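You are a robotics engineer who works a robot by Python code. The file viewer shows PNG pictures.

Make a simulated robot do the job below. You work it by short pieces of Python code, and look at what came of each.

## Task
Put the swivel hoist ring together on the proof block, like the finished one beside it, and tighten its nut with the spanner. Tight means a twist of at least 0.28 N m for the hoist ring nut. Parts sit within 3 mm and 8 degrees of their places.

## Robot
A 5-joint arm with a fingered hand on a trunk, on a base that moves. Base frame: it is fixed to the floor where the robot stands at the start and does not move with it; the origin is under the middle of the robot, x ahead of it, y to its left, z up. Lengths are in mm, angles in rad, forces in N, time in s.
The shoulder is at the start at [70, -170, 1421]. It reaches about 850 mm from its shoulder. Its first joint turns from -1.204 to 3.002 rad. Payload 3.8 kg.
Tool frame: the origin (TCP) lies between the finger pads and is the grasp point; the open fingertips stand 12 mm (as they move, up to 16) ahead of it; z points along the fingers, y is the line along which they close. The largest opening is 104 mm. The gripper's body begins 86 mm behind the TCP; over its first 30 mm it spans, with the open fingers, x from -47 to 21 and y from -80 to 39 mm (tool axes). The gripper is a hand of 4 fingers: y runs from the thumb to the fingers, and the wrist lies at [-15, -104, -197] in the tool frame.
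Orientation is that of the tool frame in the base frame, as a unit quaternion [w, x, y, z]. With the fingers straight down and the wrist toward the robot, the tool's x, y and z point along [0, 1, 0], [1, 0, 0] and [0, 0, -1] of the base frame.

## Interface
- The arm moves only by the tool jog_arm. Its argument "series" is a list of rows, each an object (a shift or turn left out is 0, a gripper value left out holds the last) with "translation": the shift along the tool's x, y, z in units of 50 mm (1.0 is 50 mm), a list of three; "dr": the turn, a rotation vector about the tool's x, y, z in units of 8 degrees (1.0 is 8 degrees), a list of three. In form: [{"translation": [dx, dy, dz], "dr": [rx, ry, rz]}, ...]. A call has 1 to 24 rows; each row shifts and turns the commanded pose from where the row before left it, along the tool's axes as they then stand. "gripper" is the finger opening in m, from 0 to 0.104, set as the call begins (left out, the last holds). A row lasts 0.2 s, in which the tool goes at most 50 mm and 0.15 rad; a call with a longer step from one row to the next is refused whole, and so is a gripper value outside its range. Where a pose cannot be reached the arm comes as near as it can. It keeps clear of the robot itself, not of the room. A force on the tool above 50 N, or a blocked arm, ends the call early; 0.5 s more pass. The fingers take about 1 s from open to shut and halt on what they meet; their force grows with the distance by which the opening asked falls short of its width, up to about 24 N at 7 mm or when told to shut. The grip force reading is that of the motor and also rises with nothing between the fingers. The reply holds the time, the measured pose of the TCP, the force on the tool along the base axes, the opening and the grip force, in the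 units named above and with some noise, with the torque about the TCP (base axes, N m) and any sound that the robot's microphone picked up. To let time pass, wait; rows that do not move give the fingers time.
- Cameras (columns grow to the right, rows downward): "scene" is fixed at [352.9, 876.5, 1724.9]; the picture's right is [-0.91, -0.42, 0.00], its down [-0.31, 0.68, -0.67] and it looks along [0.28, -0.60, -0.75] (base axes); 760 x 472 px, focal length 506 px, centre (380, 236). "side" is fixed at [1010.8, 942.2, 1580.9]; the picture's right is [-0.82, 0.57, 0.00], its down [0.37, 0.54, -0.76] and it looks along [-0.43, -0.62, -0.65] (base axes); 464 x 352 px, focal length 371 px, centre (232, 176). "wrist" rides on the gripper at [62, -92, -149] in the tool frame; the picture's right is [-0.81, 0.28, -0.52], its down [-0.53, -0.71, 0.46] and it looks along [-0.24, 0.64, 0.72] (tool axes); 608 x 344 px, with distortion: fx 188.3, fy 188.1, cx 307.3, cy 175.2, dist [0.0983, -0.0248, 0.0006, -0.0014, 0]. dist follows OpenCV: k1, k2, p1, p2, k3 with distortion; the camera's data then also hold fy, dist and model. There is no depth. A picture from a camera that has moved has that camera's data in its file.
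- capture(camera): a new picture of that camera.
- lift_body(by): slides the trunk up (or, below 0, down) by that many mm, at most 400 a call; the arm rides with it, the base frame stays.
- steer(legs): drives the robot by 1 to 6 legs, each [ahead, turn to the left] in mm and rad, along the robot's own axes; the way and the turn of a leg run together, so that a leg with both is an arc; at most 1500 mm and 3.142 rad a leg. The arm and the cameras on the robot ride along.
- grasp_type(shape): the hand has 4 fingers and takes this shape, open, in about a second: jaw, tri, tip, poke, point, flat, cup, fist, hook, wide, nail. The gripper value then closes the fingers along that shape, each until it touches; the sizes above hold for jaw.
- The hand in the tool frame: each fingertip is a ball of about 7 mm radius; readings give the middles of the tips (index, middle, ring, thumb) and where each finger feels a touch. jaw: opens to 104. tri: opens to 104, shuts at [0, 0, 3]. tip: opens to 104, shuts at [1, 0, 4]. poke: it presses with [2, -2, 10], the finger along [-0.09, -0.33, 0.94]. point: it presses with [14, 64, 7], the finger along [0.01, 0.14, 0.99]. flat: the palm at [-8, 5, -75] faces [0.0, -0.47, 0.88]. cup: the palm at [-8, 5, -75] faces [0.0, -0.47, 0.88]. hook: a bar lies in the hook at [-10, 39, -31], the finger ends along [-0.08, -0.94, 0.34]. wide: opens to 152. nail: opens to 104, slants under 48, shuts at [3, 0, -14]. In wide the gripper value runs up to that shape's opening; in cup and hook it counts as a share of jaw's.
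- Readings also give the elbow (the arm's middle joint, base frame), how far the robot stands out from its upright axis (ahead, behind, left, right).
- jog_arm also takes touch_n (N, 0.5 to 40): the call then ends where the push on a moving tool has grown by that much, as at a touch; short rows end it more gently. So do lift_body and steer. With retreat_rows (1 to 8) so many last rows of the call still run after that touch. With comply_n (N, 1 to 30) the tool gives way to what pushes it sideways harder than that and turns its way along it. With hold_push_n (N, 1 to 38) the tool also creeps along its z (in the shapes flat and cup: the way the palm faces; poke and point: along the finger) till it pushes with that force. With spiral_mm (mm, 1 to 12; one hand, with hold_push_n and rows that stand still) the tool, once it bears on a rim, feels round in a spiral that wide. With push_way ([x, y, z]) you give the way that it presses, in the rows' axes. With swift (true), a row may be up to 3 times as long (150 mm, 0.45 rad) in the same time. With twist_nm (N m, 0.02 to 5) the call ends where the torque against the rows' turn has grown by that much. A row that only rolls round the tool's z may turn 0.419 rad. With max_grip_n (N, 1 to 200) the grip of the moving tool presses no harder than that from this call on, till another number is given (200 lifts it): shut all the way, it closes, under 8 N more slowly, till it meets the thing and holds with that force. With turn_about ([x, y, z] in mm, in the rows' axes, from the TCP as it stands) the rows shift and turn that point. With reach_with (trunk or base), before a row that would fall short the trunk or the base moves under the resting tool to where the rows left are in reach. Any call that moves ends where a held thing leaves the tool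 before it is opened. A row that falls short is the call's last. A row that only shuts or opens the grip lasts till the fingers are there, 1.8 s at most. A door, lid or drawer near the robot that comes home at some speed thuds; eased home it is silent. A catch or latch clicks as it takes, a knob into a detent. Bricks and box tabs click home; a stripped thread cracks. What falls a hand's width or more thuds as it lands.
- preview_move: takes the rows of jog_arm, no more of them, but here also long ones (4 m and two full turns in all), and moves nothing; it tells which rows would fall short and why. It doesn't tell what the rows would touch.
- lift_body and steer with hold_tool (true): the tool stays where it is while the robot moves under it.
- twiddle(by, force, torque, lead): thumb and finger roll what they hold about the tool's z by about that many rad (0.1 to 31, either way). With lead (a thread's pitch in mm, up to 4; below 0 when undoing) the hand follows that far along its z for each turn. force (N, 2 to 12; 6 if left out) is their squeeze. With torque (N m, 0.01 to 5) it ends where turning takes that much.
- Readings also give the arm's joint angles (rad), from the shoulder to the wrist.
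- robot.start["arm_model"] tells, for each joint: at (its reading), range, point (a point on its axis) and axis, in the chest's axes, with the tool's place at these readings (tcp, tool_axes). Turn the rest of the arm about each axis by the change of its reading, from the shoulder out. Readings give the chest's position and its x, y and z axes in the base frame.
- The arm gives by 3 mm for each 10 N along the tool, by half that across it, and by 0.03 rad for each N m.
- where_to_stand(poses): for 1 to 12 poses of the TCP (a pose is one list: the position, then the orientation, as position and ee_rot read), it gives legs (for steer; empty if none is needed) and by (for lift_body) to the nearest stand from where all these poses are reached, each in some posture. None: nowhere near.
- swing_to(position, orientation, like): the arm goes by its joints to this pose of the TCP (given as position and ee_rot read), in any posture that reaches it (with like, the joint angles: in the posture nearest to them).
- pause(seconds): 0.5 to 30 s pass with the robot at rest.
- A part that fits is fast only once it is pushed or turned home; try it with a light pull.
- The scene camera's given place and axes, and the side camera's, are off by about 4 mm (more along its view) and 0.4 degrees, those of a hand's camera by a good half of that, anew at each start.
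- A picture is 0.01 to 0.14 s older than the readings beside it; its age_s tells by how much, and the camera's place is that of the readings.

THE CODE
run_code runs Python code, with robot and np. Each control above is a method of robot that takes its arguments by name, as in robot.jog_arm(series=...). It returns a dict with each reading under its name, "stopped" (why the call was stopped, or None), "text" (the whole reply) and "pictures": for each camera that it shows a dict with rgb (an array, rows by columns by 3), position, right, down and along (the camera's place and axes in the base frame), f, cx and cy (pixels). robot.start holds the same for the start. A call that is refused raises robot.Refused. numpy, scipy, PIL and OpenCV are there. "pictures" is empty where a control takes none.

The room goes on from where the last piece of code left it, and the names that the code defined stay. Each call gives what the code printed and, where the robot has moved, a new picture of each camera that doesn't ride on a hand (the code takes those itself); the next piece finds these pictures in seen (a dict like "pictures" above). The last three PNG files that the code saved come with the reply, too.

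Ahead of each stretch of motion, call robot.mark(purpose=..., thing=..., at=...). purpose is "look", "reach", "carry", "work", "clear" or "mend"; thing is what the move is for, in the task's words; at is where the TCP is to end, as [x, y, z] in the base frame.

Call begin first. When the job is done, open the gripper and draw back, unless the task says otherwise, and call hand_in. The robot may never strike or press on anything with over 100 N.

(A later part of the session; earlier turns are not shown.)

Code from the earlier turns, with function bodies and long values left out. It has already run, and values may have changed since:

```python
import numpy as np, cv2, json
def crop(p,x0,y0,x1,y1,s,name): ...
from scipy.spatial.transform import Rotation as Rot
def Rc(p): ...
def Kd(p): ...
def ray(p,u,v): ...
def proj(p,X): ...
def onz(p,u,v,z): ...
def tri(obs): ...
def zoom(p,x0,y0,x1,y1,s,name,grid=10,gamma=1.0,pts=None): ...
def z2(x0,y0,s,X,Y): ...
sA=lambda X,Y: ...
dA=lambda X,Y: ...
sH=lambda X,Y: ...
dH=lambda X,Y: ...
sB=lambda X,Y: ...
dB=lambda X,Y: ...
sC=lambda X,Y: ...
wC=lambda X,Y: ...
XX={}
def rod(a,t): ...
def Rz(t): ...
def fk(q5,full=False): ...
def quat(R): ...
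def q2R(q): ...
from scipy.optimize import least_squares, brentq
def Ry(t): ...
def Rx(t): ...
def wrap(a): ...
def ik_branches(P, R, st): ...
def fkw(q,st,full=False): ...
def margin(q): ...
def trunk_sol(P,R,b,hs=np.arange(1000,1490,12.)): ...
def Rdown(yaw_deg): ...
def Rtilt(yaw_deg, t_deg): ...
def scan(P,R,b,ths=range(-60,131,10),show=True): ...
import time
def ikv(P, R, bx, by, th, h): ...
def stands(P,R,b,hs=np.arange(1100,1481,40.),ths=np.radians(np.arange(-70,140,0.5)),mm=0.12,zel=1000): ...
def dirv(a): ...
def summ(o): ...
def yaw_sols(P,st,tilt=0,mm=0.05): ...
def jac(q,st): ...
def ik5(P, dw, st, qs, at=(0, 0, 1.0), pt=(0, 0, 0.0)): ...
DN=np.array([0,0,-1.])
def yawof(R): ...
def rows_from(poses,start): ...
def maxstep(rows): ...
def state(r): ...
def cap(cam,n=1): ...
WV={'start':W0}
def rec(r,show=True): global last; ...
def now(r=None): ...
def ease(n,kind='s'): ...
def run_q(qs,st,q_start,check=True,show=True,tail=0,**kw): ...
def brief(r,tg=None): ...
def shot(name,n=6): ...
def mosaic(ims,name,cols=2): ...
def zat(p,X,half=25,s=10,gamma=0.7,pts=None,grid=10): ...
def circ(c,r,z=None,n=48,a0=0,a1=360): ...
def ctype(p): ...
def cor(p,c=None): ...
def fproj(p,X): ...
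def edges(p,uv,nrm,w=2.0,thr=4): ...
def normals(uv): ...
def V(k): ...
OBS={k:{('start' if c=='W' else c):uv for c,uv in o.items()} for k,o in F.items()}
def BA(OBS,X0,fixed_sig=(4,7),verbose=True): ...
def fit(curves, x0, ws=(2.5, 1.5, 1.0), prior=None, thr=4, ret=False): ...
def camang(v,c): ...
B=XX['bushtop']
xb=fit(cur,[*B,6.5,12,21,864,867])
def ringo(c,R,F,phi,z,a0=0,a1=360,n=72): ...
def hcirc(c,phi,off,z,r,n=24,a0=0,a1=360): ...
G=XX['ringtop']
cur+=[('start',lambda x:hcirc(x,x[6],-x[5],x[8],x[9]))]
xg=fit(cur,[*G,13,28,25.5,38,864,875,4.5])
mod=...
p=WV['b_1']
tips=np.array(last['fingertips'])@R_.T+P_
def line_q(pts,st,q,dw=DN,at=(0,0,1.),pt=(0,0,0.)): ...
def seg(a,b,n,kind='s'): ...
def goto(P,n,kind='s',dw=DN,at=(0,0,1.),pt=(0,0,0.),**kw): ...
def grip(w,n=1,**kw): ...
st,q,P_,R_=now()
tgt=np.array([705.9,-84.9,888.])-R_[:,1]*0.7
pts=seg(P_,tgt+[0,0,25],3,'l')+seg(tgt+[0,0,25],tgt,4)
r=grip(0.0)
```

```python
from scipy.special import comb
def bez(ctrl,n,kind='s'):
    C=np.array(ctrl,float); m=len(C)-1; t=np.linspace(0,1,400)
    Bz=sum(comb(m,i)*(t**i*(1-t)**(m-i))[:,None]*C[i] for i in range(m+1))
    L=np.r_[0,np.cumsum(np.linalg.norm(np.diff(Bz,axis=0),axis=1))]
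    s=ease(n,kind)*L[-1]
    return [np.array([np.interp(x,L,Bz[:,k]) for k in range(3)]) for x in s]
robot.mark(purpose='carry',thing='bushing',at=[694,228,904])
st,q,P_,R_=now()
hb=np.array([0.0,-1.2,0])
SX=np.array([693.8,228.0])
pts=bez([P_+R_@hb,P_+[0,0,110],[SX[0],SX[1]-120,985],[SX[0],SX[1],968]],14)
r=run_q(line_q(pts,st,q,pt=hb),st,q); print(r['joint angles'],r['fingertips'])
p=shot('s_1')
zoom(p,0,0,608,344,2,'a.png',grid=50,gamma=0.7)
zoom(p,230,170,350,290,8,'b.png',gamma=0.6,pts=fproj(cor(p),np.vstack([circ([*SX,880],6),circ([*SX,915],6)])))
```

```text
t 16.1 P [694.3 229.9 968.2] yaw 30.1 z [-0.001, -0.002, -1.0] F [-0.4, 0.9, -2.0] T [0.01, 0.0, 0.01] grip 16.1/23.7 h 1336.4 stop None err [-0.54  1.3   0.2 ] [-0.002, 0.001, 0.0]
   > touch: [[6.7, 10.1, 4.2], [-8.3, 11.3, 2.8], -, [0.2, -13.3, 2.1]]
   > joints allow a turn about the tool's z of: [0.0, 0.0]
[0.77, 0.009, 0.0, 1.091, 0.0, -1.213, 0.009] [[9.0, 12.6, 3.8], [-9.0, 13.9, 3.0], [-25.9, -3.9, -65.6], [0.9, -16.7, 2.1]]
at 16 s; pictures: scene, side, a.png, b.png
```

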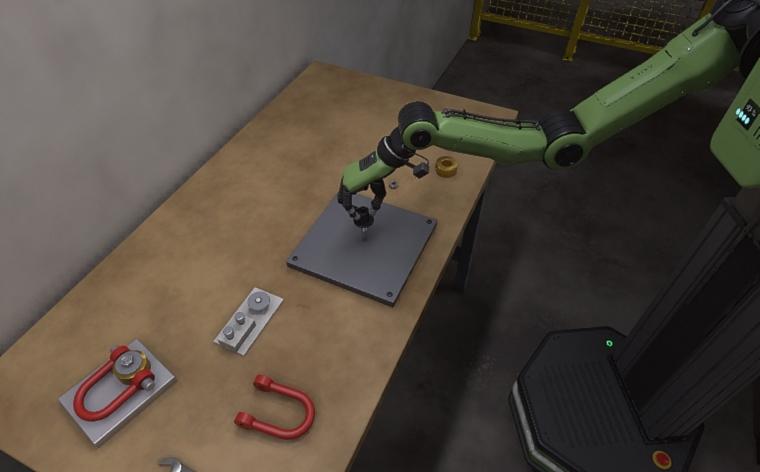

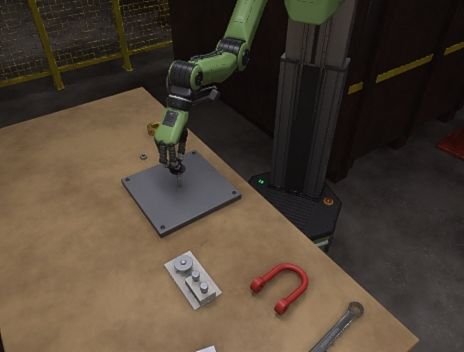

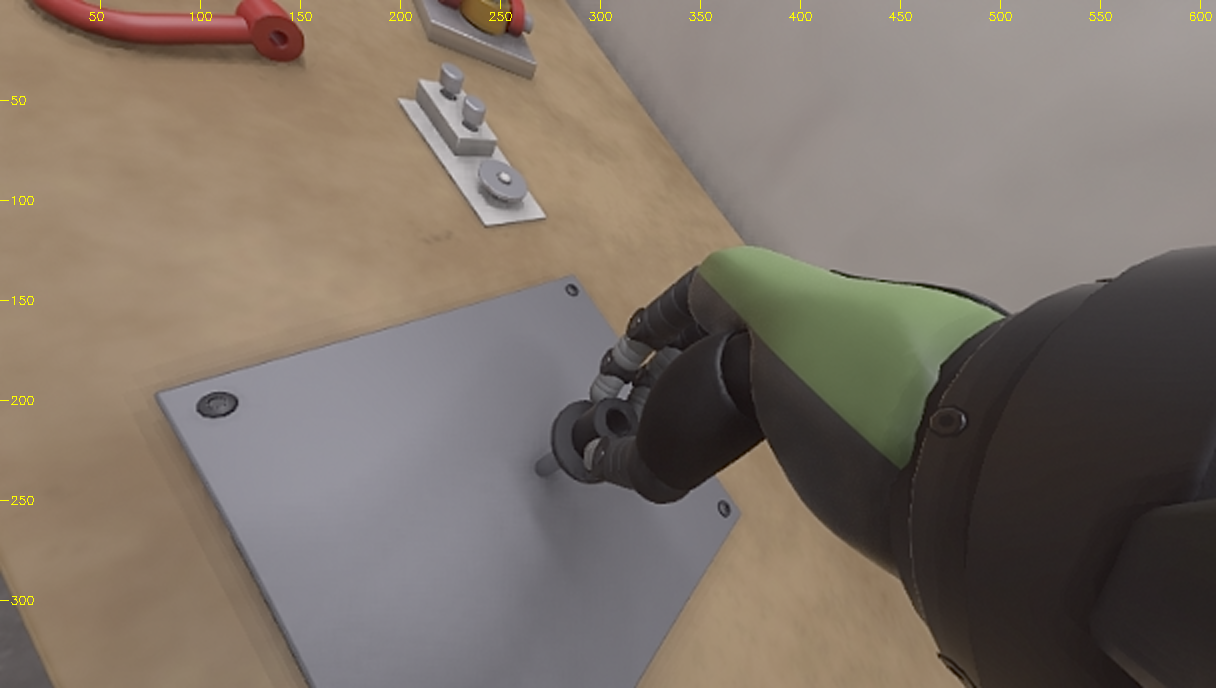

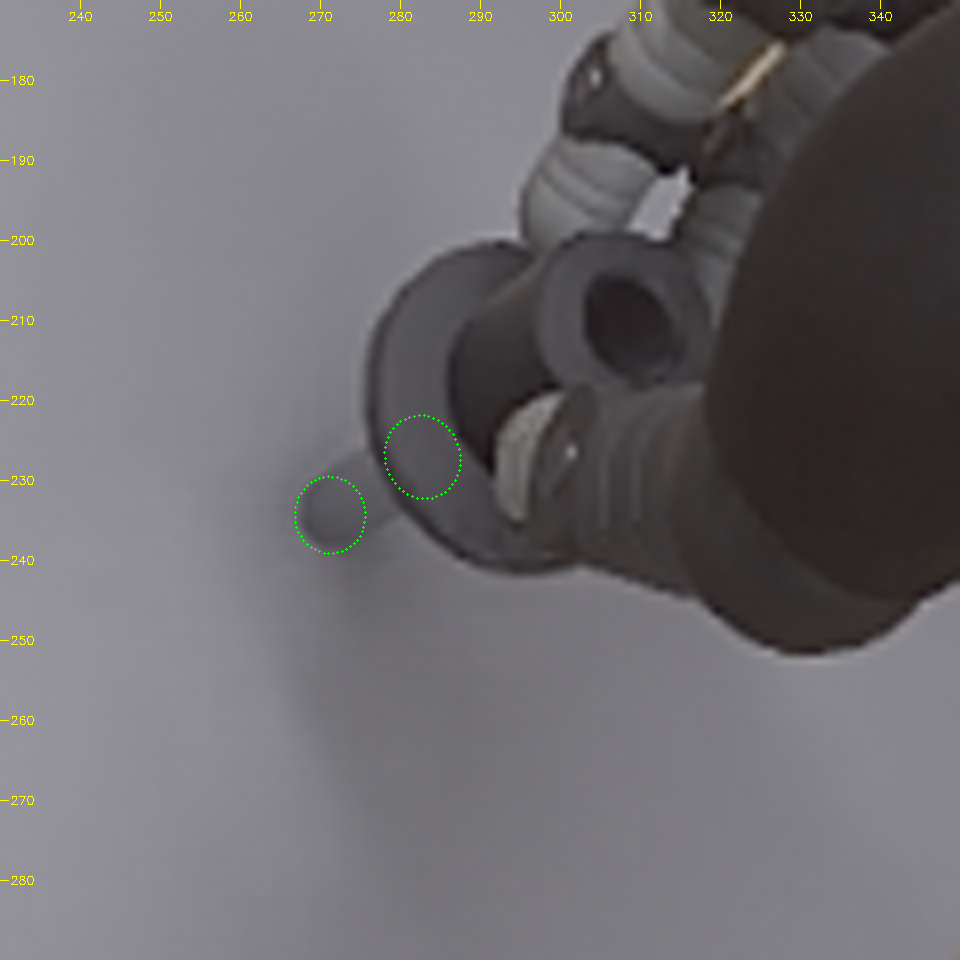

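```python
import io,contextlib
def quiet(f,*a,**k):
    with contextlib.redirect_stdout(io.StringIO()): return f(*a,**k)
def autocirc(v,X,r,ws=(3,2,1.2)):
    x=quiet(fit,[(v,lambda x:circ([x[0],x[1],X[2]],x[2]))],[X[0],X[1],r],ws=ws,prior=lambda x:(x[2]-r)/1.0)
    return tuple(fproj(cor(V(v)),[x[0],x[1],X[2]])[0]),x
for h,vs in dict(h1=('t1','b_hi','b_1','b_2','s_1'),h2=('t1',),h3=('s_1',),h4=('t1','s_1')).items():
    for v in vs:
        uv,x=autocirc(v,XX[h],6.5); print(h,v,np.array(uv),x,OBS[h].get(v)); OBS[h][v]=uv
BA(OBS,XX,verbose=False)
for k in ('h1','h2','h3','h4'): print(k,XX[k],{v:np.round(fproj(cor(V(v)),XX[k])[0]-uv,1).tolist() for v,uv in OBS[k].items()})
print('mid',np.mean([XX[k] for k in ('h1','h2','h3','h4')],0),XX['studtop'])
def pose_of(p):
    # TCP pose from the nominal camera data (finer than the rounded quaternion)
    return np.array(p['rd']['position'],float),q2R(p['rd']['ee_rot'])
def tcirc(c,ax,r,off=0,a0=0,a1=360,n=40):
    ax=np.array(ax,float); ax/=np.linalg.norm(ax); e1=np.cross([0,1.,0],ax) if abs(ax[2])>0.5 else np.cross([0,0,1.],ax); e1/=np.linalg.norm(e1); e2=np.cross(ax,e1)
    a=np.radians(np.linspace(a0,a1,n)); return np.array(c)+off*ax+r*(np.cos(a)[:,None]*e1+np.sin(a)[:,None]*e2)
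p=WV['s_1']; P_,R_=pose_of(p); a=camang('s_1',P_)
def bm(x,r,off,a0=0,a1=360): return tcirc(x[:3],[x[3],x[4],1],r,off,a0,a1)
cur=[('s_1',lambda x:bm(x,6.7,0)),('s_1',lambda x:bm(x,12.7,0,a+170,a+320)),('s_1',lambda x:bm(x,21.8,-29.6,a-80,a+10)),('s_1',lambda x:bm(x,21.8,-29.6,a+20,a+70)),('s_1',lambda x:bm(x,12.7,-24.8,a-70,a+20))]
x0=[P_[0],P_[1],P_[2]+4.5,0,0]
xh=fit(cur,x0,prior=lambda x:np.r_[(x[2]-x0[2])/0.7,x[3]/0.03,x[4]/0.03]*0.5)
bot=xh[:3]-29.6*np.array([xh[3],xh[4],1]); print('bottom',bot,'in hand',R_.T@(bot-P_),'top in hand',R_.T@(xh[:3]-P_))
a2=camang('s_1',SX)
xs=fit([('s_1',lambda x:circ([x[0],x[1],880.],6,a0=a2-90,a1=a2+90,n=20))],SX,thr=2)
zoom(p,255,185,335,255,12,'b.png',gamma=0.6,pts=fproj(cor(p),np.vstack([c[1](xh) for c in cur]+[circ([*xs,880],6)])))
```

```text
h1 t1 [266.31  94.92] [804.67 118.13   6.39] (266.2, 94.9)
h1 b_hi [ 83.24 157.87] [804.53 118.74   6.31] (83.2, 157.7)
h1 b_1 [ 57.24 108.32] [804.79 118.64   6.45] (57.3, 108.1)
h1 b_2 [61.71 38.84] [802.52 117.47   6.5 ] None
h1 s_1 [362.06 254.37] [804.72 118.74   6.49] None
h2 t1 [152.11  99.51] [584.14 117.09   6.36] (152.1, 99.5)
h3 s_1 [108.86 202.39] [582.35 337.78   6.34] None
h4 t1 [216.25  22.24] [802.88 338.97   6.41] (216.4, 22.3)
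h4 s_1 [286.04 145.13] [802.94 339.26   6.51] None
{'W': array([-0.96, -0.37, -0.19,  4.5 , -1.53, -0.61]), 'S': array([ 0.52,  3.48,  0.5 , -3.09, -3.69, -8.07]), 'D': array([  1.61,   0.42, -11.21,   0.4 ,  -1.97,  -3.01])} sdW [1.33 1.11 1.62 1.31 1.56 0.91]
h1 [805.26 118.89 881.3 ] {'S': [-0.1, -0.1], 'D': [-0.0, 0.2], 't1': [-0.1, 0.0], 'b_hi': [0.3, 0.1], 'b_1': [0.1, 0.5], 'b_2': [-0.1, -1.5], 's_1': [-0.2, -0.0]}
h2 [584.35 117.29 881.56] {'S': [0.1, 0.0], 'D': [0.1, -0.0], 't1': [0.1, -0.0]}
h3 [582.5  337.94 881.34] {'S': [0.1, -0.0], 'D': [0.2, 0.0], 's_1': [0.0, -0.0]}
h4 [803.58 339.71 881.2 ] {'S': [0.1, -0.0], 'D': [0.1, 0.1], 't1': [0.1, -0.0], 's_1': [0.0, 0.0]}
mid [693.92 228.46 881.35] [693.73 228.4  929.64]
fit [694.09 228.42 972.47   0.     0.03] n 190 med 0.13
bottom [694.08 227.48 942.87] in hand [-1.96 -1.36 25.34] top in hand [-1.18 -0.94 -4.27]
fit [694.59 228.3 ] n 20 med 0.02
at 16 s; pictures: b.png
```

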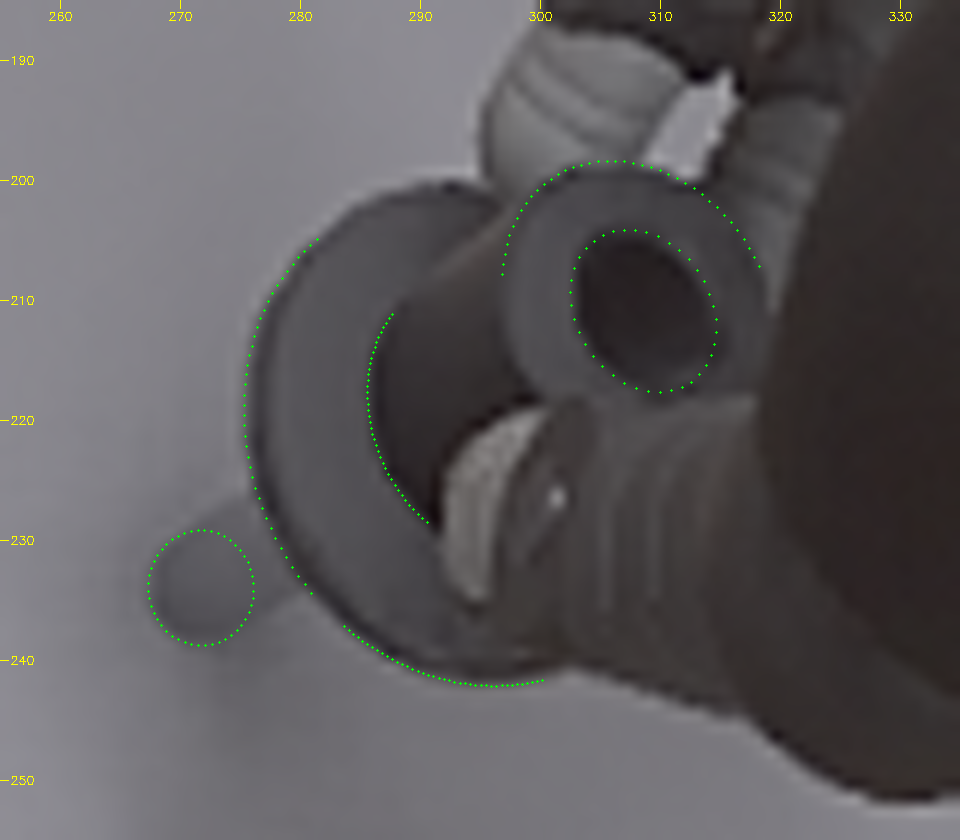

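```python
del OBS['h1']['b_2']
SX=np.array([693.9,228.4])
hb=np.array([-1.6,-1.2,0])
st,q,P_,R_=now()
pts=seg(P_+R_@hb,[*SX,959],2,'l')+seg([*SX,959],[*SX,901],10,'l')
r=run_q(line_q(pts,st,q,pt=hb),st,q,touch_n=5); print(r['joint angles'],r['fingertips'])
p=shot('s_2')
zoom(p,240,160,360,280,8,'b.png',gamma=0.6)
```

```text
t 19.4 P [693.2 229.1 908.4] yaw 30.0 z [0.002, 0.003, -1.0] F [0.4, 0.6, 0.9] T [0.0, -0.06, 0.01] grip 16.0/23.5 h 1337.6 stop stopped in row 12: the force on the tool changed by as much as was asked; the commanded pose now lies on the row's line, as far along as the tool got err [-0.93 -1.29  7.4 ] [0.003, -0.002, -0.002]
   > touch: [[6.0, 10.1, 3.8], [-8.1, 10.8, 3.5], -, [-1.0, -12.3, 2.9]]
   > joints allow a turn about the tool's z of: [0.0, 0.0]
   > stopped in row 12: the force on the tool changed by as much as was asked; the commanded pose now lies on the row's line, as far along as the tool got
[0.747, 0.007, 0.0, 0.918, 0.0, -1.018, 0.01] [[7.6, 12.7, 4.1], [-9.0, 13.9, 3.0], [-25.9, -3.9, -65.6], [-0.4, -17.9, 3.6]]
at 19 s; pictures: scene, side, b.png
```

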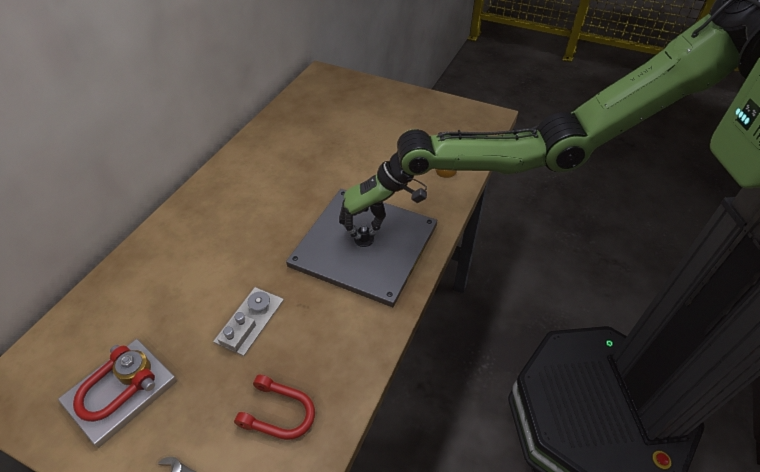

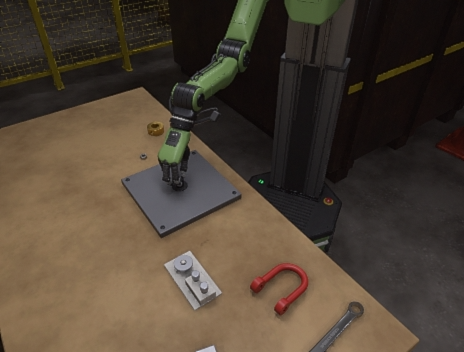

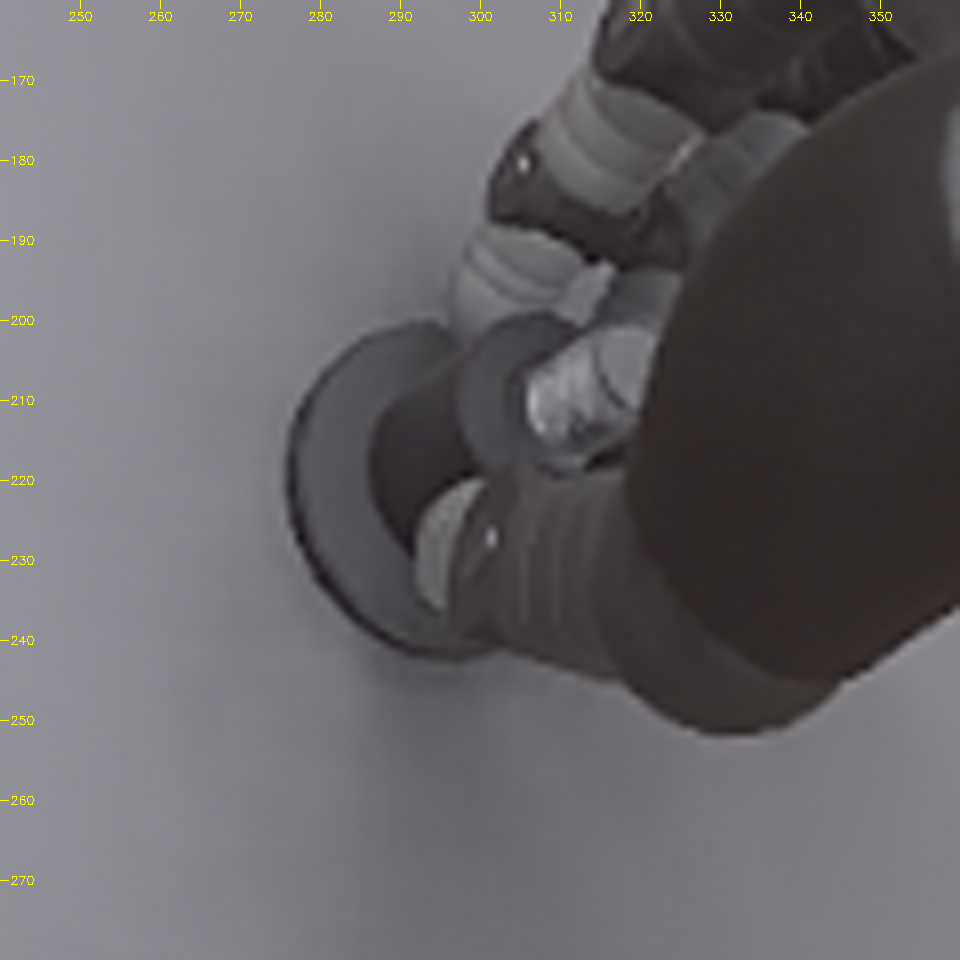

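```python
robot.mark(purpose='clear',thing='bushing',at=[693,229,955])
st,q,P_,R_=now()
pts=[P_,P_]+seg(P_,P_+[0,0,45],3)
r=run_q(line_q(pts,st,q),st,q,gripper=0.078)
p=shot('s_3')
robot.mark(purpose='reach',thing='swivel body',at=[618,-87,881])
st,q,P_,R_=now()
G=np.array([617.9,-86.6,886.])
pts=bez([P_,P_+[-15,-80,15],[G[0]+5,G[1]+60,965],[G[0],G[1],920]],12)
r=run_q(line_q(pts,st,q),st,q); print(r['joint angles'],r['fingertips'])
p=shot('g_1')
zoom(WV['s_3'],230,160,370,280,8,'a.png',gamma=0.6)
zoom(p,230,160,370,280,8,'b.png',gamma=0.6,pts=fproj(cor(p),np.vstack([circ(G,14),ringo(G,*xg[4:7],G[2])])))
```

```text
t 20.9 P [692.2 228.8 951.5] yaw 30.0 z [0.001, 0.002, -1.0] F [-0.5, 0.0, -0.7] T [-0.02, 0.03, 0.0] grip 76.9/0.1 h 1337.7 stop None err [-1.  -0.3 -1.9] [0.002, -0.001, -0.003]
   > joints allow a turn about the tool's z of: [0.0, 0.0]
t 23.6 P [618.9 -87.4 921.2] yaw -22.0 z [-0.001, 0.002, -1.0] F [0.1, -0.2, 0.7] T [0.01, -0.04, 0.01] grip 76.8/0.1 h 1337.7 stop None err [ 1.  -0.8  1.2] [0.002, 0.001, -0.001]
   > joints allow a turn about the tool's z of: [0.0, 0.0]
[0.126, 0.52, 0.0, 1.822, 0.0, -1.562, 0.962] [[9.2, 46.2, 3.4], [-9.5, 45.5, 3.9], [-25.4, -7.2, -55.4], [0.1, -47.6, 3.7]]
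at 24 s; pictures: scene, side, a.png, b.png
```

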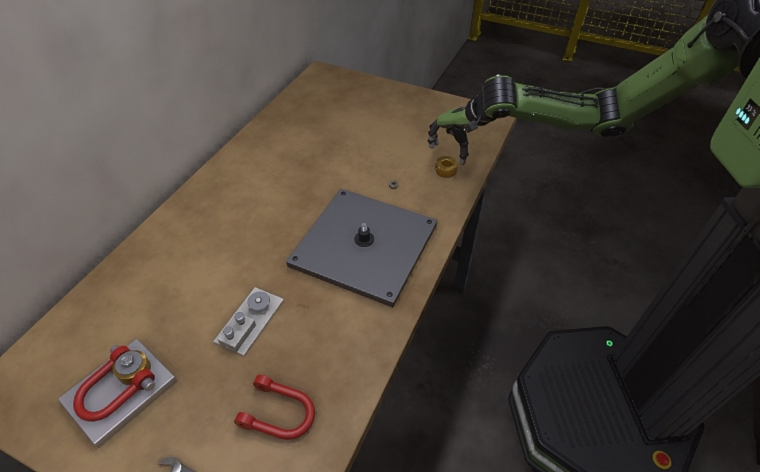

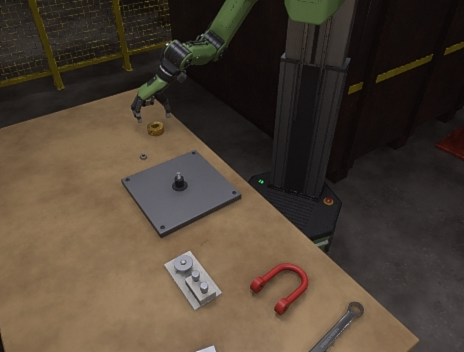

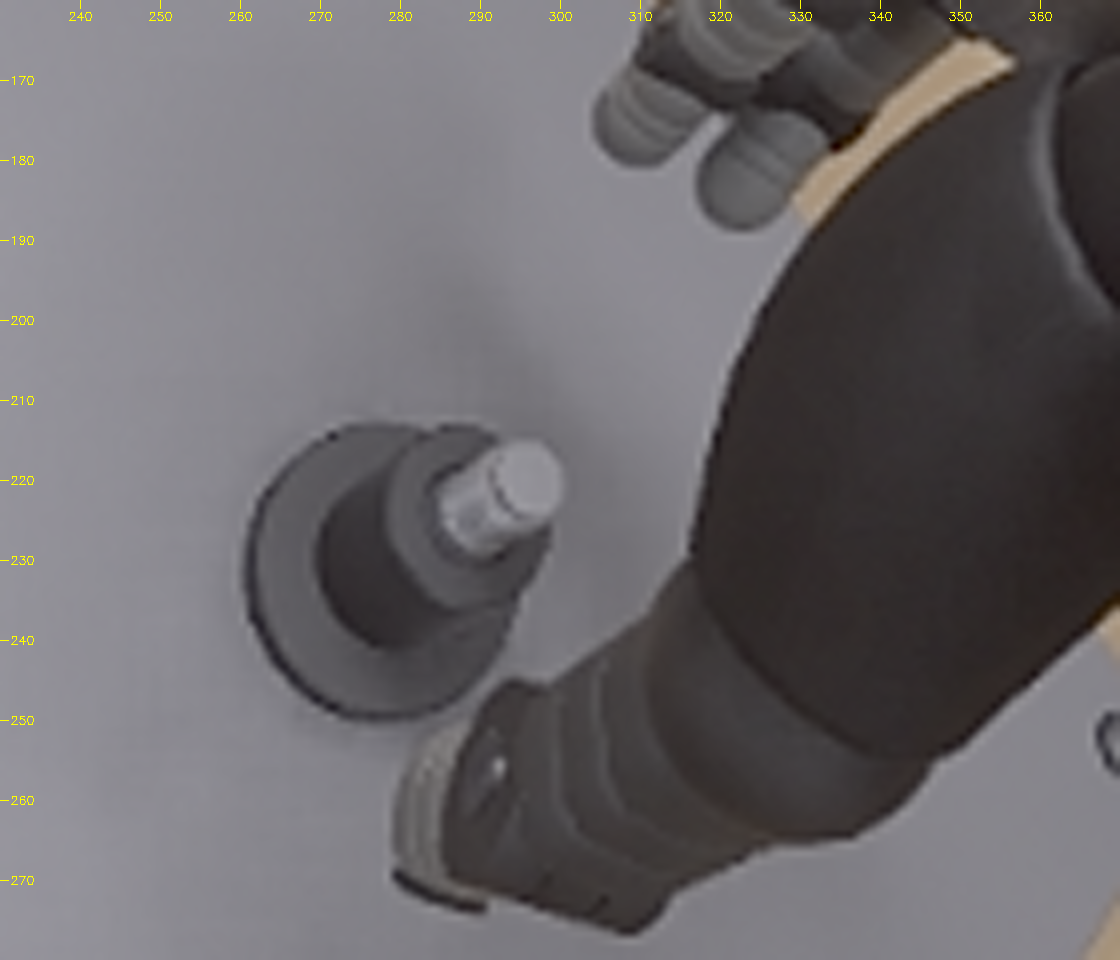

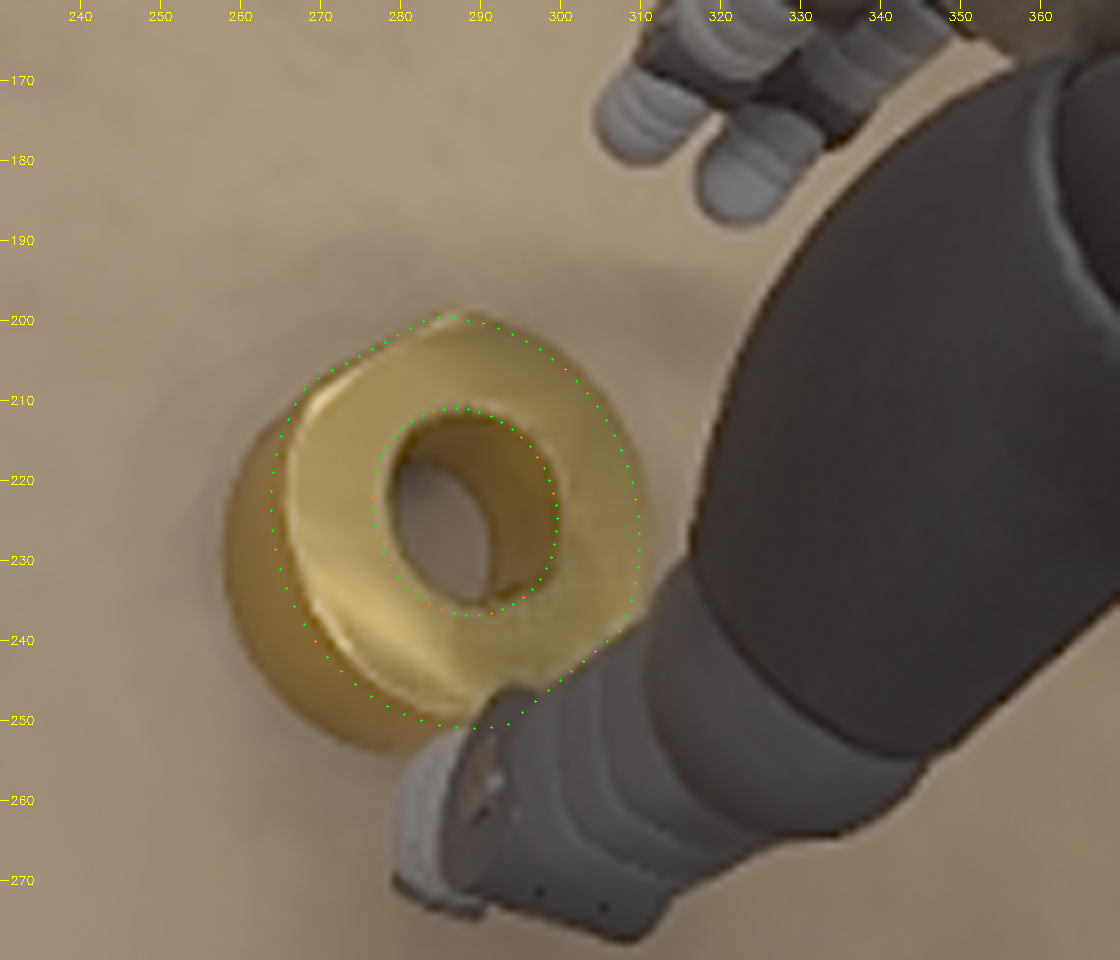

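```python
STUD=np.array([693.9,228.4,879.5])
def both(P1,P2,R,b):
    o=stands(P1,R,b,hs=np.arange(1100,1481,20.),mm=0.15); return o
for b in [(60,330),(130,250),(130,330),(130,420),(200,330),(200,420),(130,520)]:
    print('BASE',b)
    for phi in (60,75,90,105,120):
        L=both(STUD+[0,0,16]-70*dirv(phi),0,Rtilt(phi-90,45),b); Rr=both(STUD+[0,0,16]+70*dirv(phi),0,Rtilt(phi-90,-45),b)
        B_=both(STUD+[0,0,12]-42*dirv(phi-90),0,Rdown(phi),b)
        print(' phi',phi,'L',summ(L),'| R',summ(Rr),'| bail',summ(B_))
    print('   bailpick',summ(both(np.array([660,642,880.]),0,Rdown(96),b)),' spanner',summ(both(np.array([660,772,872.]),0,Rdown(97),b)))
```

```text
BASE (60, 330)
 phi 60 L 21/1160(1.7) 28/1320(1.0) 30/1480(0.6) | R 67/1360(0.8) 70/1400(0.8) 75/1440(0.8) | bail 23/1100(2.4) 38/1280(1.8) 67/1460(1.0)
 phi 75 L 17/1120(1.9) 31/1300(1.2) 44/1480(0.7) | R 65/1340(0.9) 70/1400(0.8) 76/1460(0.8) | bail 24/1100(2.3) 38/1280(1.8) 75/1460(1.0)
 phi 90 L 20/1100(1.9) 32/1260(1.4) 50/1420(0.9) | R 62/1300(0.9) 69/1380(0.9) 79/1460(0.8) | bail 25/1100(2.3) 31/1200(2.1) 42/1300(1.8)
 phi 105 L 26/1100(1.8) 37/1240(1.5) 51/1340(1.1) | R 56/1240(1.0) 69/1360(1.0) 95/1480(0.8) | bail 27/1100(2.3) 29/1160(2.2) 34/1220(2.1)
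 phi 120 L 34/1100(1.8) 41/1180(1.6) 55/1260(1.3) | R 49/1200(1.0) 56/1260(1.2) 66/1320(1.3) | bail 28/1100(2.3) 29/1140(2.3) 32/1180(2.2)
   bailpick 64/1100(2.3) 138/1280(2.3) 111/1420(1.0)  spanner 79/1100(2.2) 91/1220(1.8) 117/1340(1.2)
BASE (130, 250)
 phi 60 L 27/1220(1.0) 22/1340(0.5) 20/1460(0.3) | R 74/1420(0.7) 76/1440(0.7) 78/1460(0.7) 80/1480(0.7) | bail 28/1140(2.4) 44/1300(1.7) 66/1460(1.0)
 phi 75 L 19/1120(1.9) 30/1300(1.0) 37/1480(0.6) | R 77/1420(0.7) 79/1440(0.7) 81/1460(0.7) 83/1480(0.7) | bail 26/1100(2.4) 40/1280(1.9) 69/1460(1.0)
 phi 90 L 19/1100(1.9) 32/1280(1.3) 47/1460(0.8) | R 79/1400(0.8) 84/1440(0.7) 88/1480(0.7) | bail 27/1100(2.3) 32/1200(2.2) 42/1300(1.8)
 phi 105 L 22/1100(1.9) 36/1280(1.4) 60/1460(0.8) | R 77/1340(0.9) 86/1400(0.9) 96/1460(0.8) | bail 28/1100(2.3) 31/1180(2.2) 38/1260(2.0)
 phi 120 L 28/1100(1.9) 39/1240(1.5) 60/1380(1.0) | R 73/1280(1.2) 76/1300(1.2) 80/1320(1.2) | bail 28/1100(2.4) 30/1160(2.3) 34/1220(2.2)
   bailpick 70/1100(2.3) 87/1280(1.8) 121/1460(0.9)  spanner 84/1100(2.2) 97/1220(1.9) 119/1340(1.3)
BASE (130, 330)
 phi 60 L 16/1160(1.6) 21/1320(0.8) 23/1480(0.5) | R 68/1420(0.7) 69/1440(0.7) 71/1460(0.7) 73/1480(0.7) | bail 18/1100(2.4) 33/1280(1.9) 60/1460(1.0)
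 phi 75 L 10/1100(1.9) 23/1280(1.2) 35/1460(0.7) | R 69/1400(0.8) 73/1440(0.7) 77/1480(0.7) | bail 19/1100(2.4) 28/1240(2.0) 69/1480(0.9)
 phi 90 L 13/1100(1.9) 26/1280(1.3) 46/1460(0.8) | R 69/1360(0.9) 76/1420(0.8) 85/1480(0.7) | bail 20/1100(2.3) 25/1200(2.2) 35/1300(1.9)
 phi 105 L 18/1100(1.9) 30/1260(1.5) 50/1400(1.0) | R 65/1300(1.0) 75/1360(1.0) 89/1420(0.9) | bail 20/1100(2.4) 24/1180(2.2) 31/1260(2.1)
 phi 120 L 25/1100(1.8) 34/1220(1.6) 54/1340(1.1) | R - | bail 21/1100(2.4) 23/1160(2.3) 27/1220(2.2)
   bailpick 62/1100(2.3) 78/1280(1.8) 109/1460(1.0)  spanner 75/1100(2.3) 92/1260(1.8) 122/1420(1.0)
BASE (130, 420)
 phi 60 L 4/1120(1.9) 16/1300(1.1) 25/1480(0.6) | R 59/1400(0.8) 63/1440(0.7) 67/1480(0.7) | bail 11/1100(2.4) 25/1280(1.9) 56/1460(1.0)
 phi 75 L 5/1100(1.9) 18/1280(1.3) 35/1460(0.8) | R 58/1360(0.8) 64/1420(0.8) 71/1480(0.7) | bail 12/1100(2.3) 19/1220(2.1) 70/1480(0.9)
 phi 90 L 9/1100(1.9) 21/1260(1.4) 43/1420(0.9) | R 56/1320(1.0) 67/1400(0.9) 82/1480(0.7) | bail 13/1100(2.3) 17/1180(2.2) 24/1260(2.0)
 phi 105 L 15/1100(1.8) 27/1240(1.5) 48/1360(1.1) | R 48/1240(1.1) 53/1280(1.2) 60/1320(1.2) | bail 14/1100(2.4) 16/1160(2.3) 20/1220(2.2)
 phi 120 L 24/1100(1.8) 30/1180(1.6) 43/1260(1.3) | R - | bail 15/1120(2.4) 16/1160(2.4) 19/1200(2.3)
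   bailpick 53/1100(2.3) 68/1280(1.8) 99/1460(1.0)  spanner 66/1100(2.3) 84/1280(1.7) 116/1460(0.9)
BASE (200, 330)
 phi 60 L 14/1240(1.0) 16/1360(0.6) 18/1480(0.4) | R 70/1460(0.6) 72/1480(0.6) | bail 16/1120(2.4) 32/1300(1.7) 59/1480(0.9)
 phi 75 L 8/1140(1.7) 19/1300(1.1) 29/1460(0.7) | R 75/1440(0.7) 77/1460(0.7) 79/1480(0.6) | bail 15/1100(2.4) 20/1200(2.2) 31/1300(1.8)
 phi 90 L 7/1100(1.9) 20/1280(1.3) 40/1460(0.8) | R 79/1400(0.8) 85/1440(0.7) 91/1480(0.6) | bail 15/1100(2.4) 18/1180(2.3) 25/1260(2.0)
 phi 105 L 11/1100(1.9) 25/1280(1.4) 52/1460(0.8) | R - | bail 16/1100(2.4) 19/1180(2.3) 25/1260(2.1)
 phi 120 L 17/1100(1.9) 30/1260(1.5) 62/1420(0.9) | R - | bail 18/1160(2.4) 20/1200(2.4) 23/1240(2.3)
   bailpick 62/1100(2.4) 78/1280(1.8) 104/1460(1.0)  spanner 75/1100(2.4) 93/1280(1.8) 122/1460(0.9)
BASE (200, 420)
 phi 60 L -0/1140(1.7) 9/1300(1.0) 18/1460(0.6) | R 62/1440(0.7) 64/1460(0.7) 66/1480(0.6) | bail 6/1100(2.4) 13/1220(2.1) 28/1340(1.6)
 phi 75 L -2/1100(1.9) 11/1280(1.3) 28/1460(0.8) | R 64/1400(0.8) 69/1440(0.7) 74/1480(0.7) | bail 6/1100(2.4) 11/1200(2.2) 22/1300(1.9)
 phi 90 L 2/1100(1.9) 16/1280(1.4) 40/1460(0.8) | R 67/1360(0.9) 79/1420(0.8) 93/1480(0.6) | bail 7/1100(2.4) 10/1180(2.3) 17/1260(2.1)
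 phi 105 L 7/1100(1.9) 20/1260(1.5) 50/1420(0.9) | R - | bail 8/1120(2.4) 10/1180(2.3) 15/1240(2.2)
 phi 120 L 14/1100(1.9) 24/1220(1.6) 46/1340(1.1) | R - | bail 12/1200(2.4) 13/1220(2.4)
   bailpick 53/1100(2.4) 68/1280(1.8) 95/1460(1.0)  spanner 66/1100(2.4) 83/1280(1.8) 110/1460(1.0)
BASE (130, 520)
 phi 60 L -2/1100(1.9) 11/1280(1.3) 26/1460(0.8) | R 47/1340(0.9) 52/1400(0.8) 58/1460(0.8) | bail 5/1100(2.3) 17/1260(1.9) 57/1460(1.0)
 phi 75 L 2/1100(1.9) 14/1260(1.4) 34/1420(0.9) | R 44/1300(0.9) 51/1380(0.9) 62/1460(0.8) | bail 7/1100(2.3) 11/1180(2.2) 18/1260(1.9)
 phi 90 L 8/1100(1.8) 18/1220(1.5) 31/1320(1.2) | R 38/1240(1.0) 52/1360(1.0) 87/1480(0.7) | bail 8/1100(2.3) 11/1160(2.2) 15/1220(2.1)
 phi 105 L 17/1100(1.8) 22/1160(1.6) 30/1220(1.4) | R 30/1200(1.0) 35/1240(1.2) 41/1280(1.4) | bail 9/1100(2.3) 10/1140(2.3) 13/1180(2.2)
 phi 120 L 32/1100(1.6) | R 26/1220(2.0) | bail 9/1120(2.4)
   bailpick 42/1100(2.3) 52/1240(2.0) 90/1460(1.0)  spanner 56/1100(2.3) 72/1280(1.8) 104/1460(0.9)
at 24 s; pictures: none, as the robot has not moved
```

```python
a=camang('g_1',G)
xg1=fit([('g_1',lambda x:circ([x[0],x[1],886],13.8)),('g_1',lambda x:ringo(x,27.5,25.5,x[2],886,a-170,a+40,60))],[G[0],G[1],36])
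a=camang('s_3',SX)
xb2=fit([('s_3',lambda x:circ(x,12.7,x[2],a0=a-110,a1=a+110)),('s_3',lambda x:circ(x,21.8,x[2]-29.6,a0=a-80,a1=a+80)),('s_3',lambda x:circ(x,12.7,x[2]-24.8,a0=a-70,a1=a+70))],[*SX,909])
xs2=fit([('s_3',lambda x:circ(x,x[2],929.6))],[*SX,4.8])
st,q,P_,R_=now()
tgt=np.array([xg1[0],xg1[1],881.])*0.5+0.5*np.array([G[0],G[1],881.])
r=run_q(line_q(seg(P_,tgt,5),st,q,pt=(0,-0.3,0)),st,q)
shot('g_2')
r=grip(0.0)
p=shot('g_3')
zoom(p,240,150,370,280,8,'b.png',gamma=0.6)
```

```text
fit [618.36 -88.53  41.  ] n 104 med 0.25
fit [692.59 227.82 914.86] n 140 med 0.12
fit [694.15 227.7    4.88] n 44 med 0.11
t 24.9 P [617.3 -87.8 881.4] yaw -17.6 z [-0.004, -0.005, -1.0] F [0.5, 0.6, -0.1] T [0.02, 0.0, 0.02] grip 76.8/0.0 h 1337.7 stop None err [-1.12 -0.14  0.4 ] [-0.005, 0.004, 0.0]
   > joints allow a turn about the tool's z of: [0.0, 0.0]
t 26.4 P [617.7 -87.9 881.6] yaw -17.6 z [-0.005, -0.004, -1.0] F [1.3, -0.6, -0.5] T [-0.01, 0.04, 0.01] grip 51.6/21.4 h 1335.9 stop None
   > mean force: [0.53, -0.15, 0.14]
   > touch: [[6.8, 26.3, 4.2], [-6.3, 27.6, 4.1], -, [0.1, -28.3, 3.0]]
   > joints allow a turn about the tool's z of: [0.0, 0.0]
   tips [[8.2, 31.9, 5.0], [-8.6, 32.6, 4.1], [-25.4, -7.2, -55.4], [0.1, -35.0, 3.3]]
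at 26 s; pictures: scene, side, b.png
```

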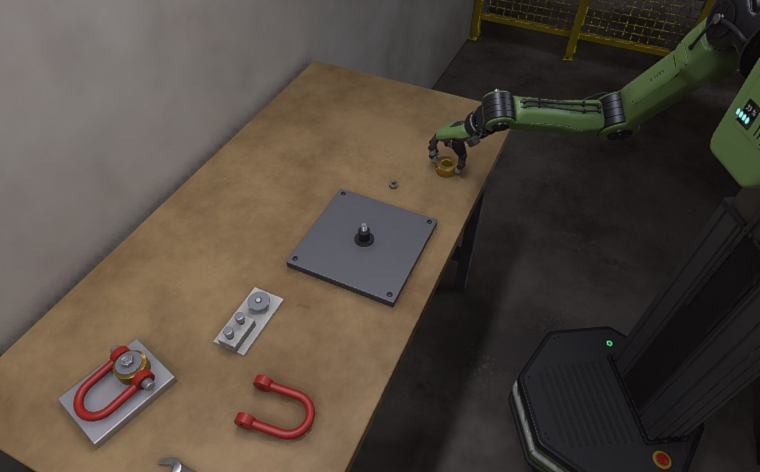

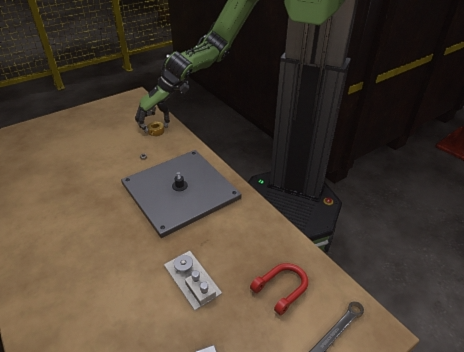

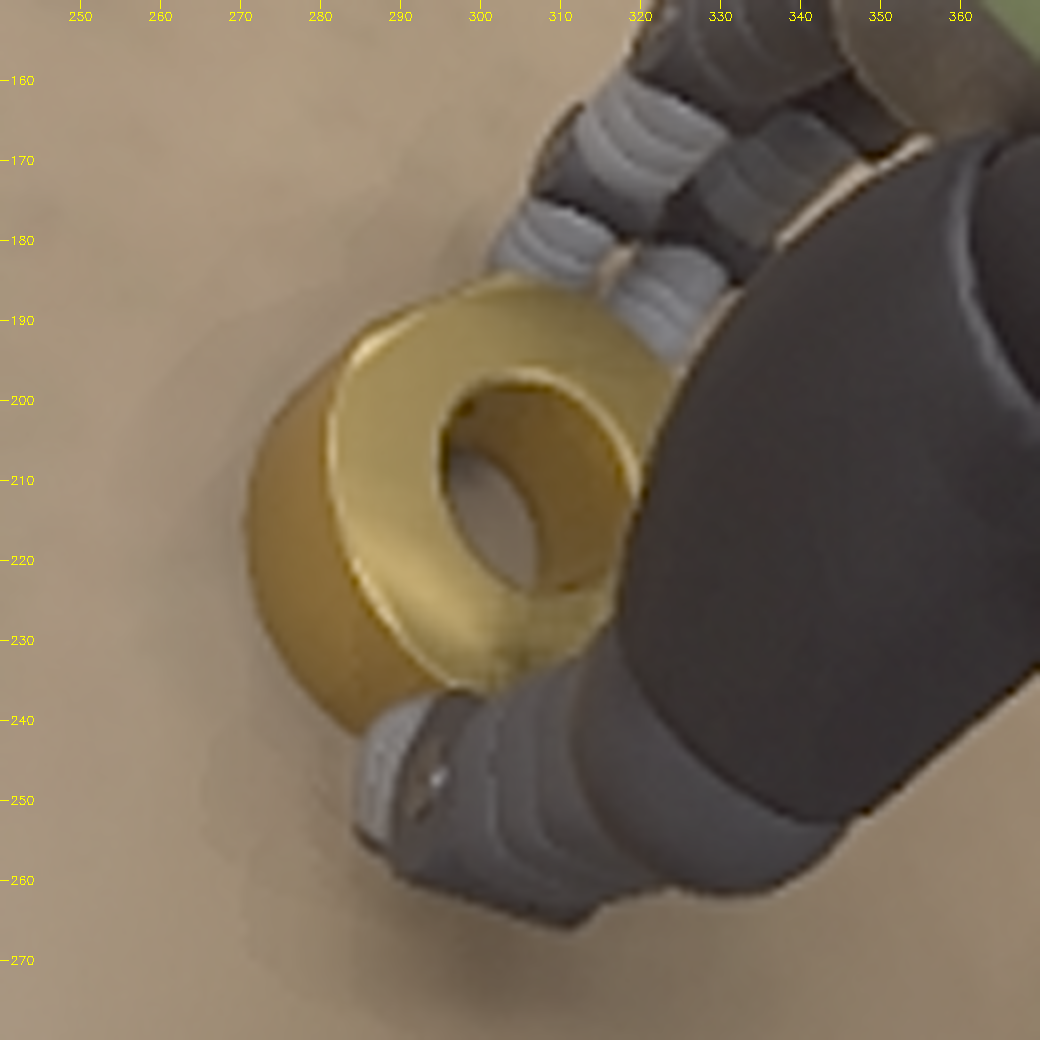

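```python
robot.mark(purpose='carry',thing='swivel body',at=[694,228,903])
st,q,P_,R_=now()
hb=np.array([0.0,-0.6,0])
pts=bez([P_+R_@hb,P_+[0,0,110],[SX[0]-25,SX[1]-120,985],[SX[0],SX[1],958]],14)
r=run_q(line_q(pts,st,q,pt=hb),st,q); print(r['joint angles'],r['fingertips'])
p=shot('s_4'); P_,R_=pose_of(p); a=camang('s_4',P_)
def tring(x,R,F,phi,off,a0,a1,n=50):
    X=ringo([0,0],R,F,phi,off,a0,a1,n); X[:,2]-=X[:,0]*x[3]+X[:,1]*x[4]; X[:,0]+=off*x[3]; X[:,1]+=off*x[4]
    return X+x[:3]
cur=[('s_4',lambda x:bm(x,13.8,0,a-150,a+150)),('s_4',lambda x:tring(x,27.5,25.5,x[5],0,a-190,a+30)),('s_4',lambda x:tring(x,27.5,25.5,x[5],-24,a-70,a+30))]
x0=[P_[0],P_[1],P_[2]+5,0,0,85]
xh=fit(cur,x0,prior=lambda x:np.r_[(x[2]-x0[2])/0.5,x[3]/0.02,x[4]/0.02]*0.5)
print('in hand',R_.T@(xh[:3]-P_))
for h in ('h1','h3','h4'):
    uv,x=autocirc('s_4',XX[h],6.4); print(h,x[:2]-XX[h][:2]); OBS[h]['s_4']=uv
zoom(p,240,150,370,280,8,'b.png',gamma=0.6,pts=fproj(cor(p),np.vstack([c[1](xh) for c in cur]+[circ([*SX,880],21.8)])))
```

```text
t 29.7 P [697.5 228.6 959. ] yaw 30.2 z [0.005, 0.001, -1.0] F [0.7, -0.7, -2.9] T [0.0, -0.01, 0.0] grip 43.4/24.3 h 1335.9 stop None err [ 3.08 -0.1   1.  ] [0.001, -0.005, -0.002]
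   > touch: [[7.6, 27.4, 3.7], [-7.3, 27.3, 4.2], -, [1.5, -26.7, 3.0]]
   > joints allow a turn about the tool's z of: [0.0, 0.0]
[0.768, 0.009, 0.0, 1.058, 0.0, -1.178, 0.007] [[8.6, 31.0, 3.7], [-8.8, 31.2, 3.8], [-24.4, -3.6, -66.1], [0.7, -32.3, 3.4]]
fit [695.52 229.33 962.65  -0.    -0.02  81.57] n 132 med 0.13
in hand [ 1.62 -1.32 -3.66]
h1 [ 0.22 -0.97]
h3 [ 0.96 -0.89]
h4 [ 0.37 -1.22]
at 30 s; pictures: scene, side, b.png
```

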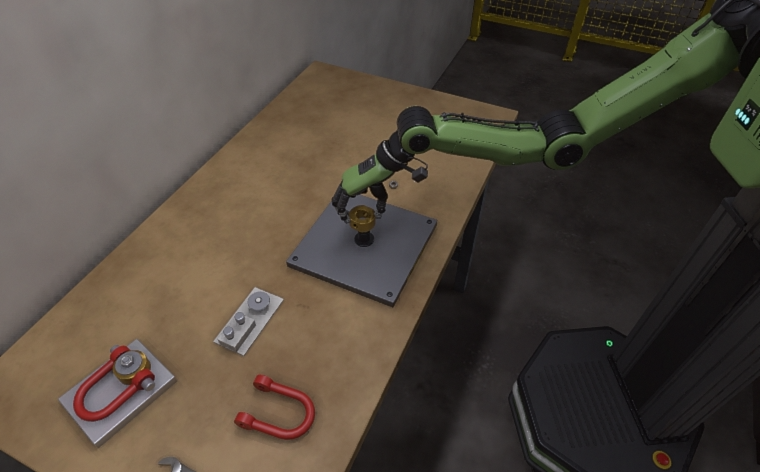

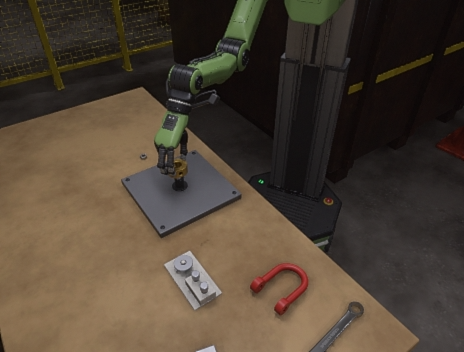

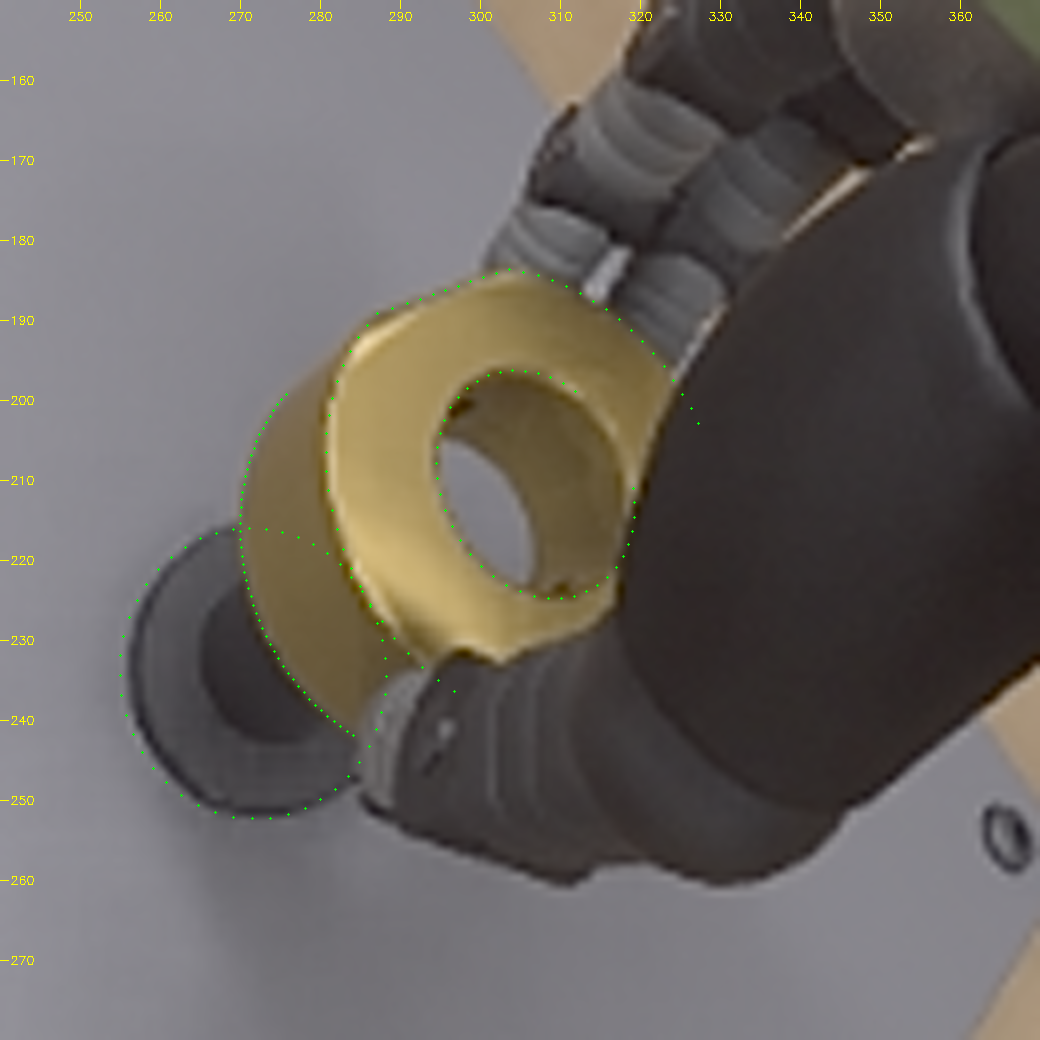

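```python
FT='fingertips at the last pose, as now bent (base frame)'
def cmd_pose(n=8):
    rng=np.random.default_rng(1); A=[];Y=[]
    ds=[np.array(d,float) for d in ((1,1,1),(1,-1,-1),(-1,1,-1),(-1,-1,1),(-1,-1,-1),(-1,1,1),(1,-1,1),(1,1,-1))][:n]
    for d in ds:
        t=d*700+rng.uniform(-3,3,3)
        r=robot.preview_move(series=[{'translation':[float(x) for x in t/50]}])
        A.append(t); Y.append(np.array(r[FT]).mean(0))
    A=np.array(A);Y=np.array(Y)
    U,_,Vt=np.linalg.svd((Y-Y.mean(0)).T@(A-A.mean(0))); R=U@Vt
    P=Y.mean(0)-R@(A.mean(0)+np.mean(last['fingertips'],0))
    return P,R
t=time.time(); Pc,Rcm=cmd_pose(); print(time.time()-t)
st,q,P_,R_=now(); print(Pc,P_,Pc-P_,Rot.from_matrix(Rcm@R_.T).as_rotvec()*1000,Rcm[:,2]*1000,R_[:,2]*1000)
```

```text
4.7459306716918945
[693.83 229.73 958.9 ] [697.5 228.6 959. ] [-3.67  1.13 -0.1 ] [-1.34  5.94  2.44] [   -0.49     0.14 -1000.  ] [   5.46    1.47 -999.98]
at 30 s; pictures: scene, side
```

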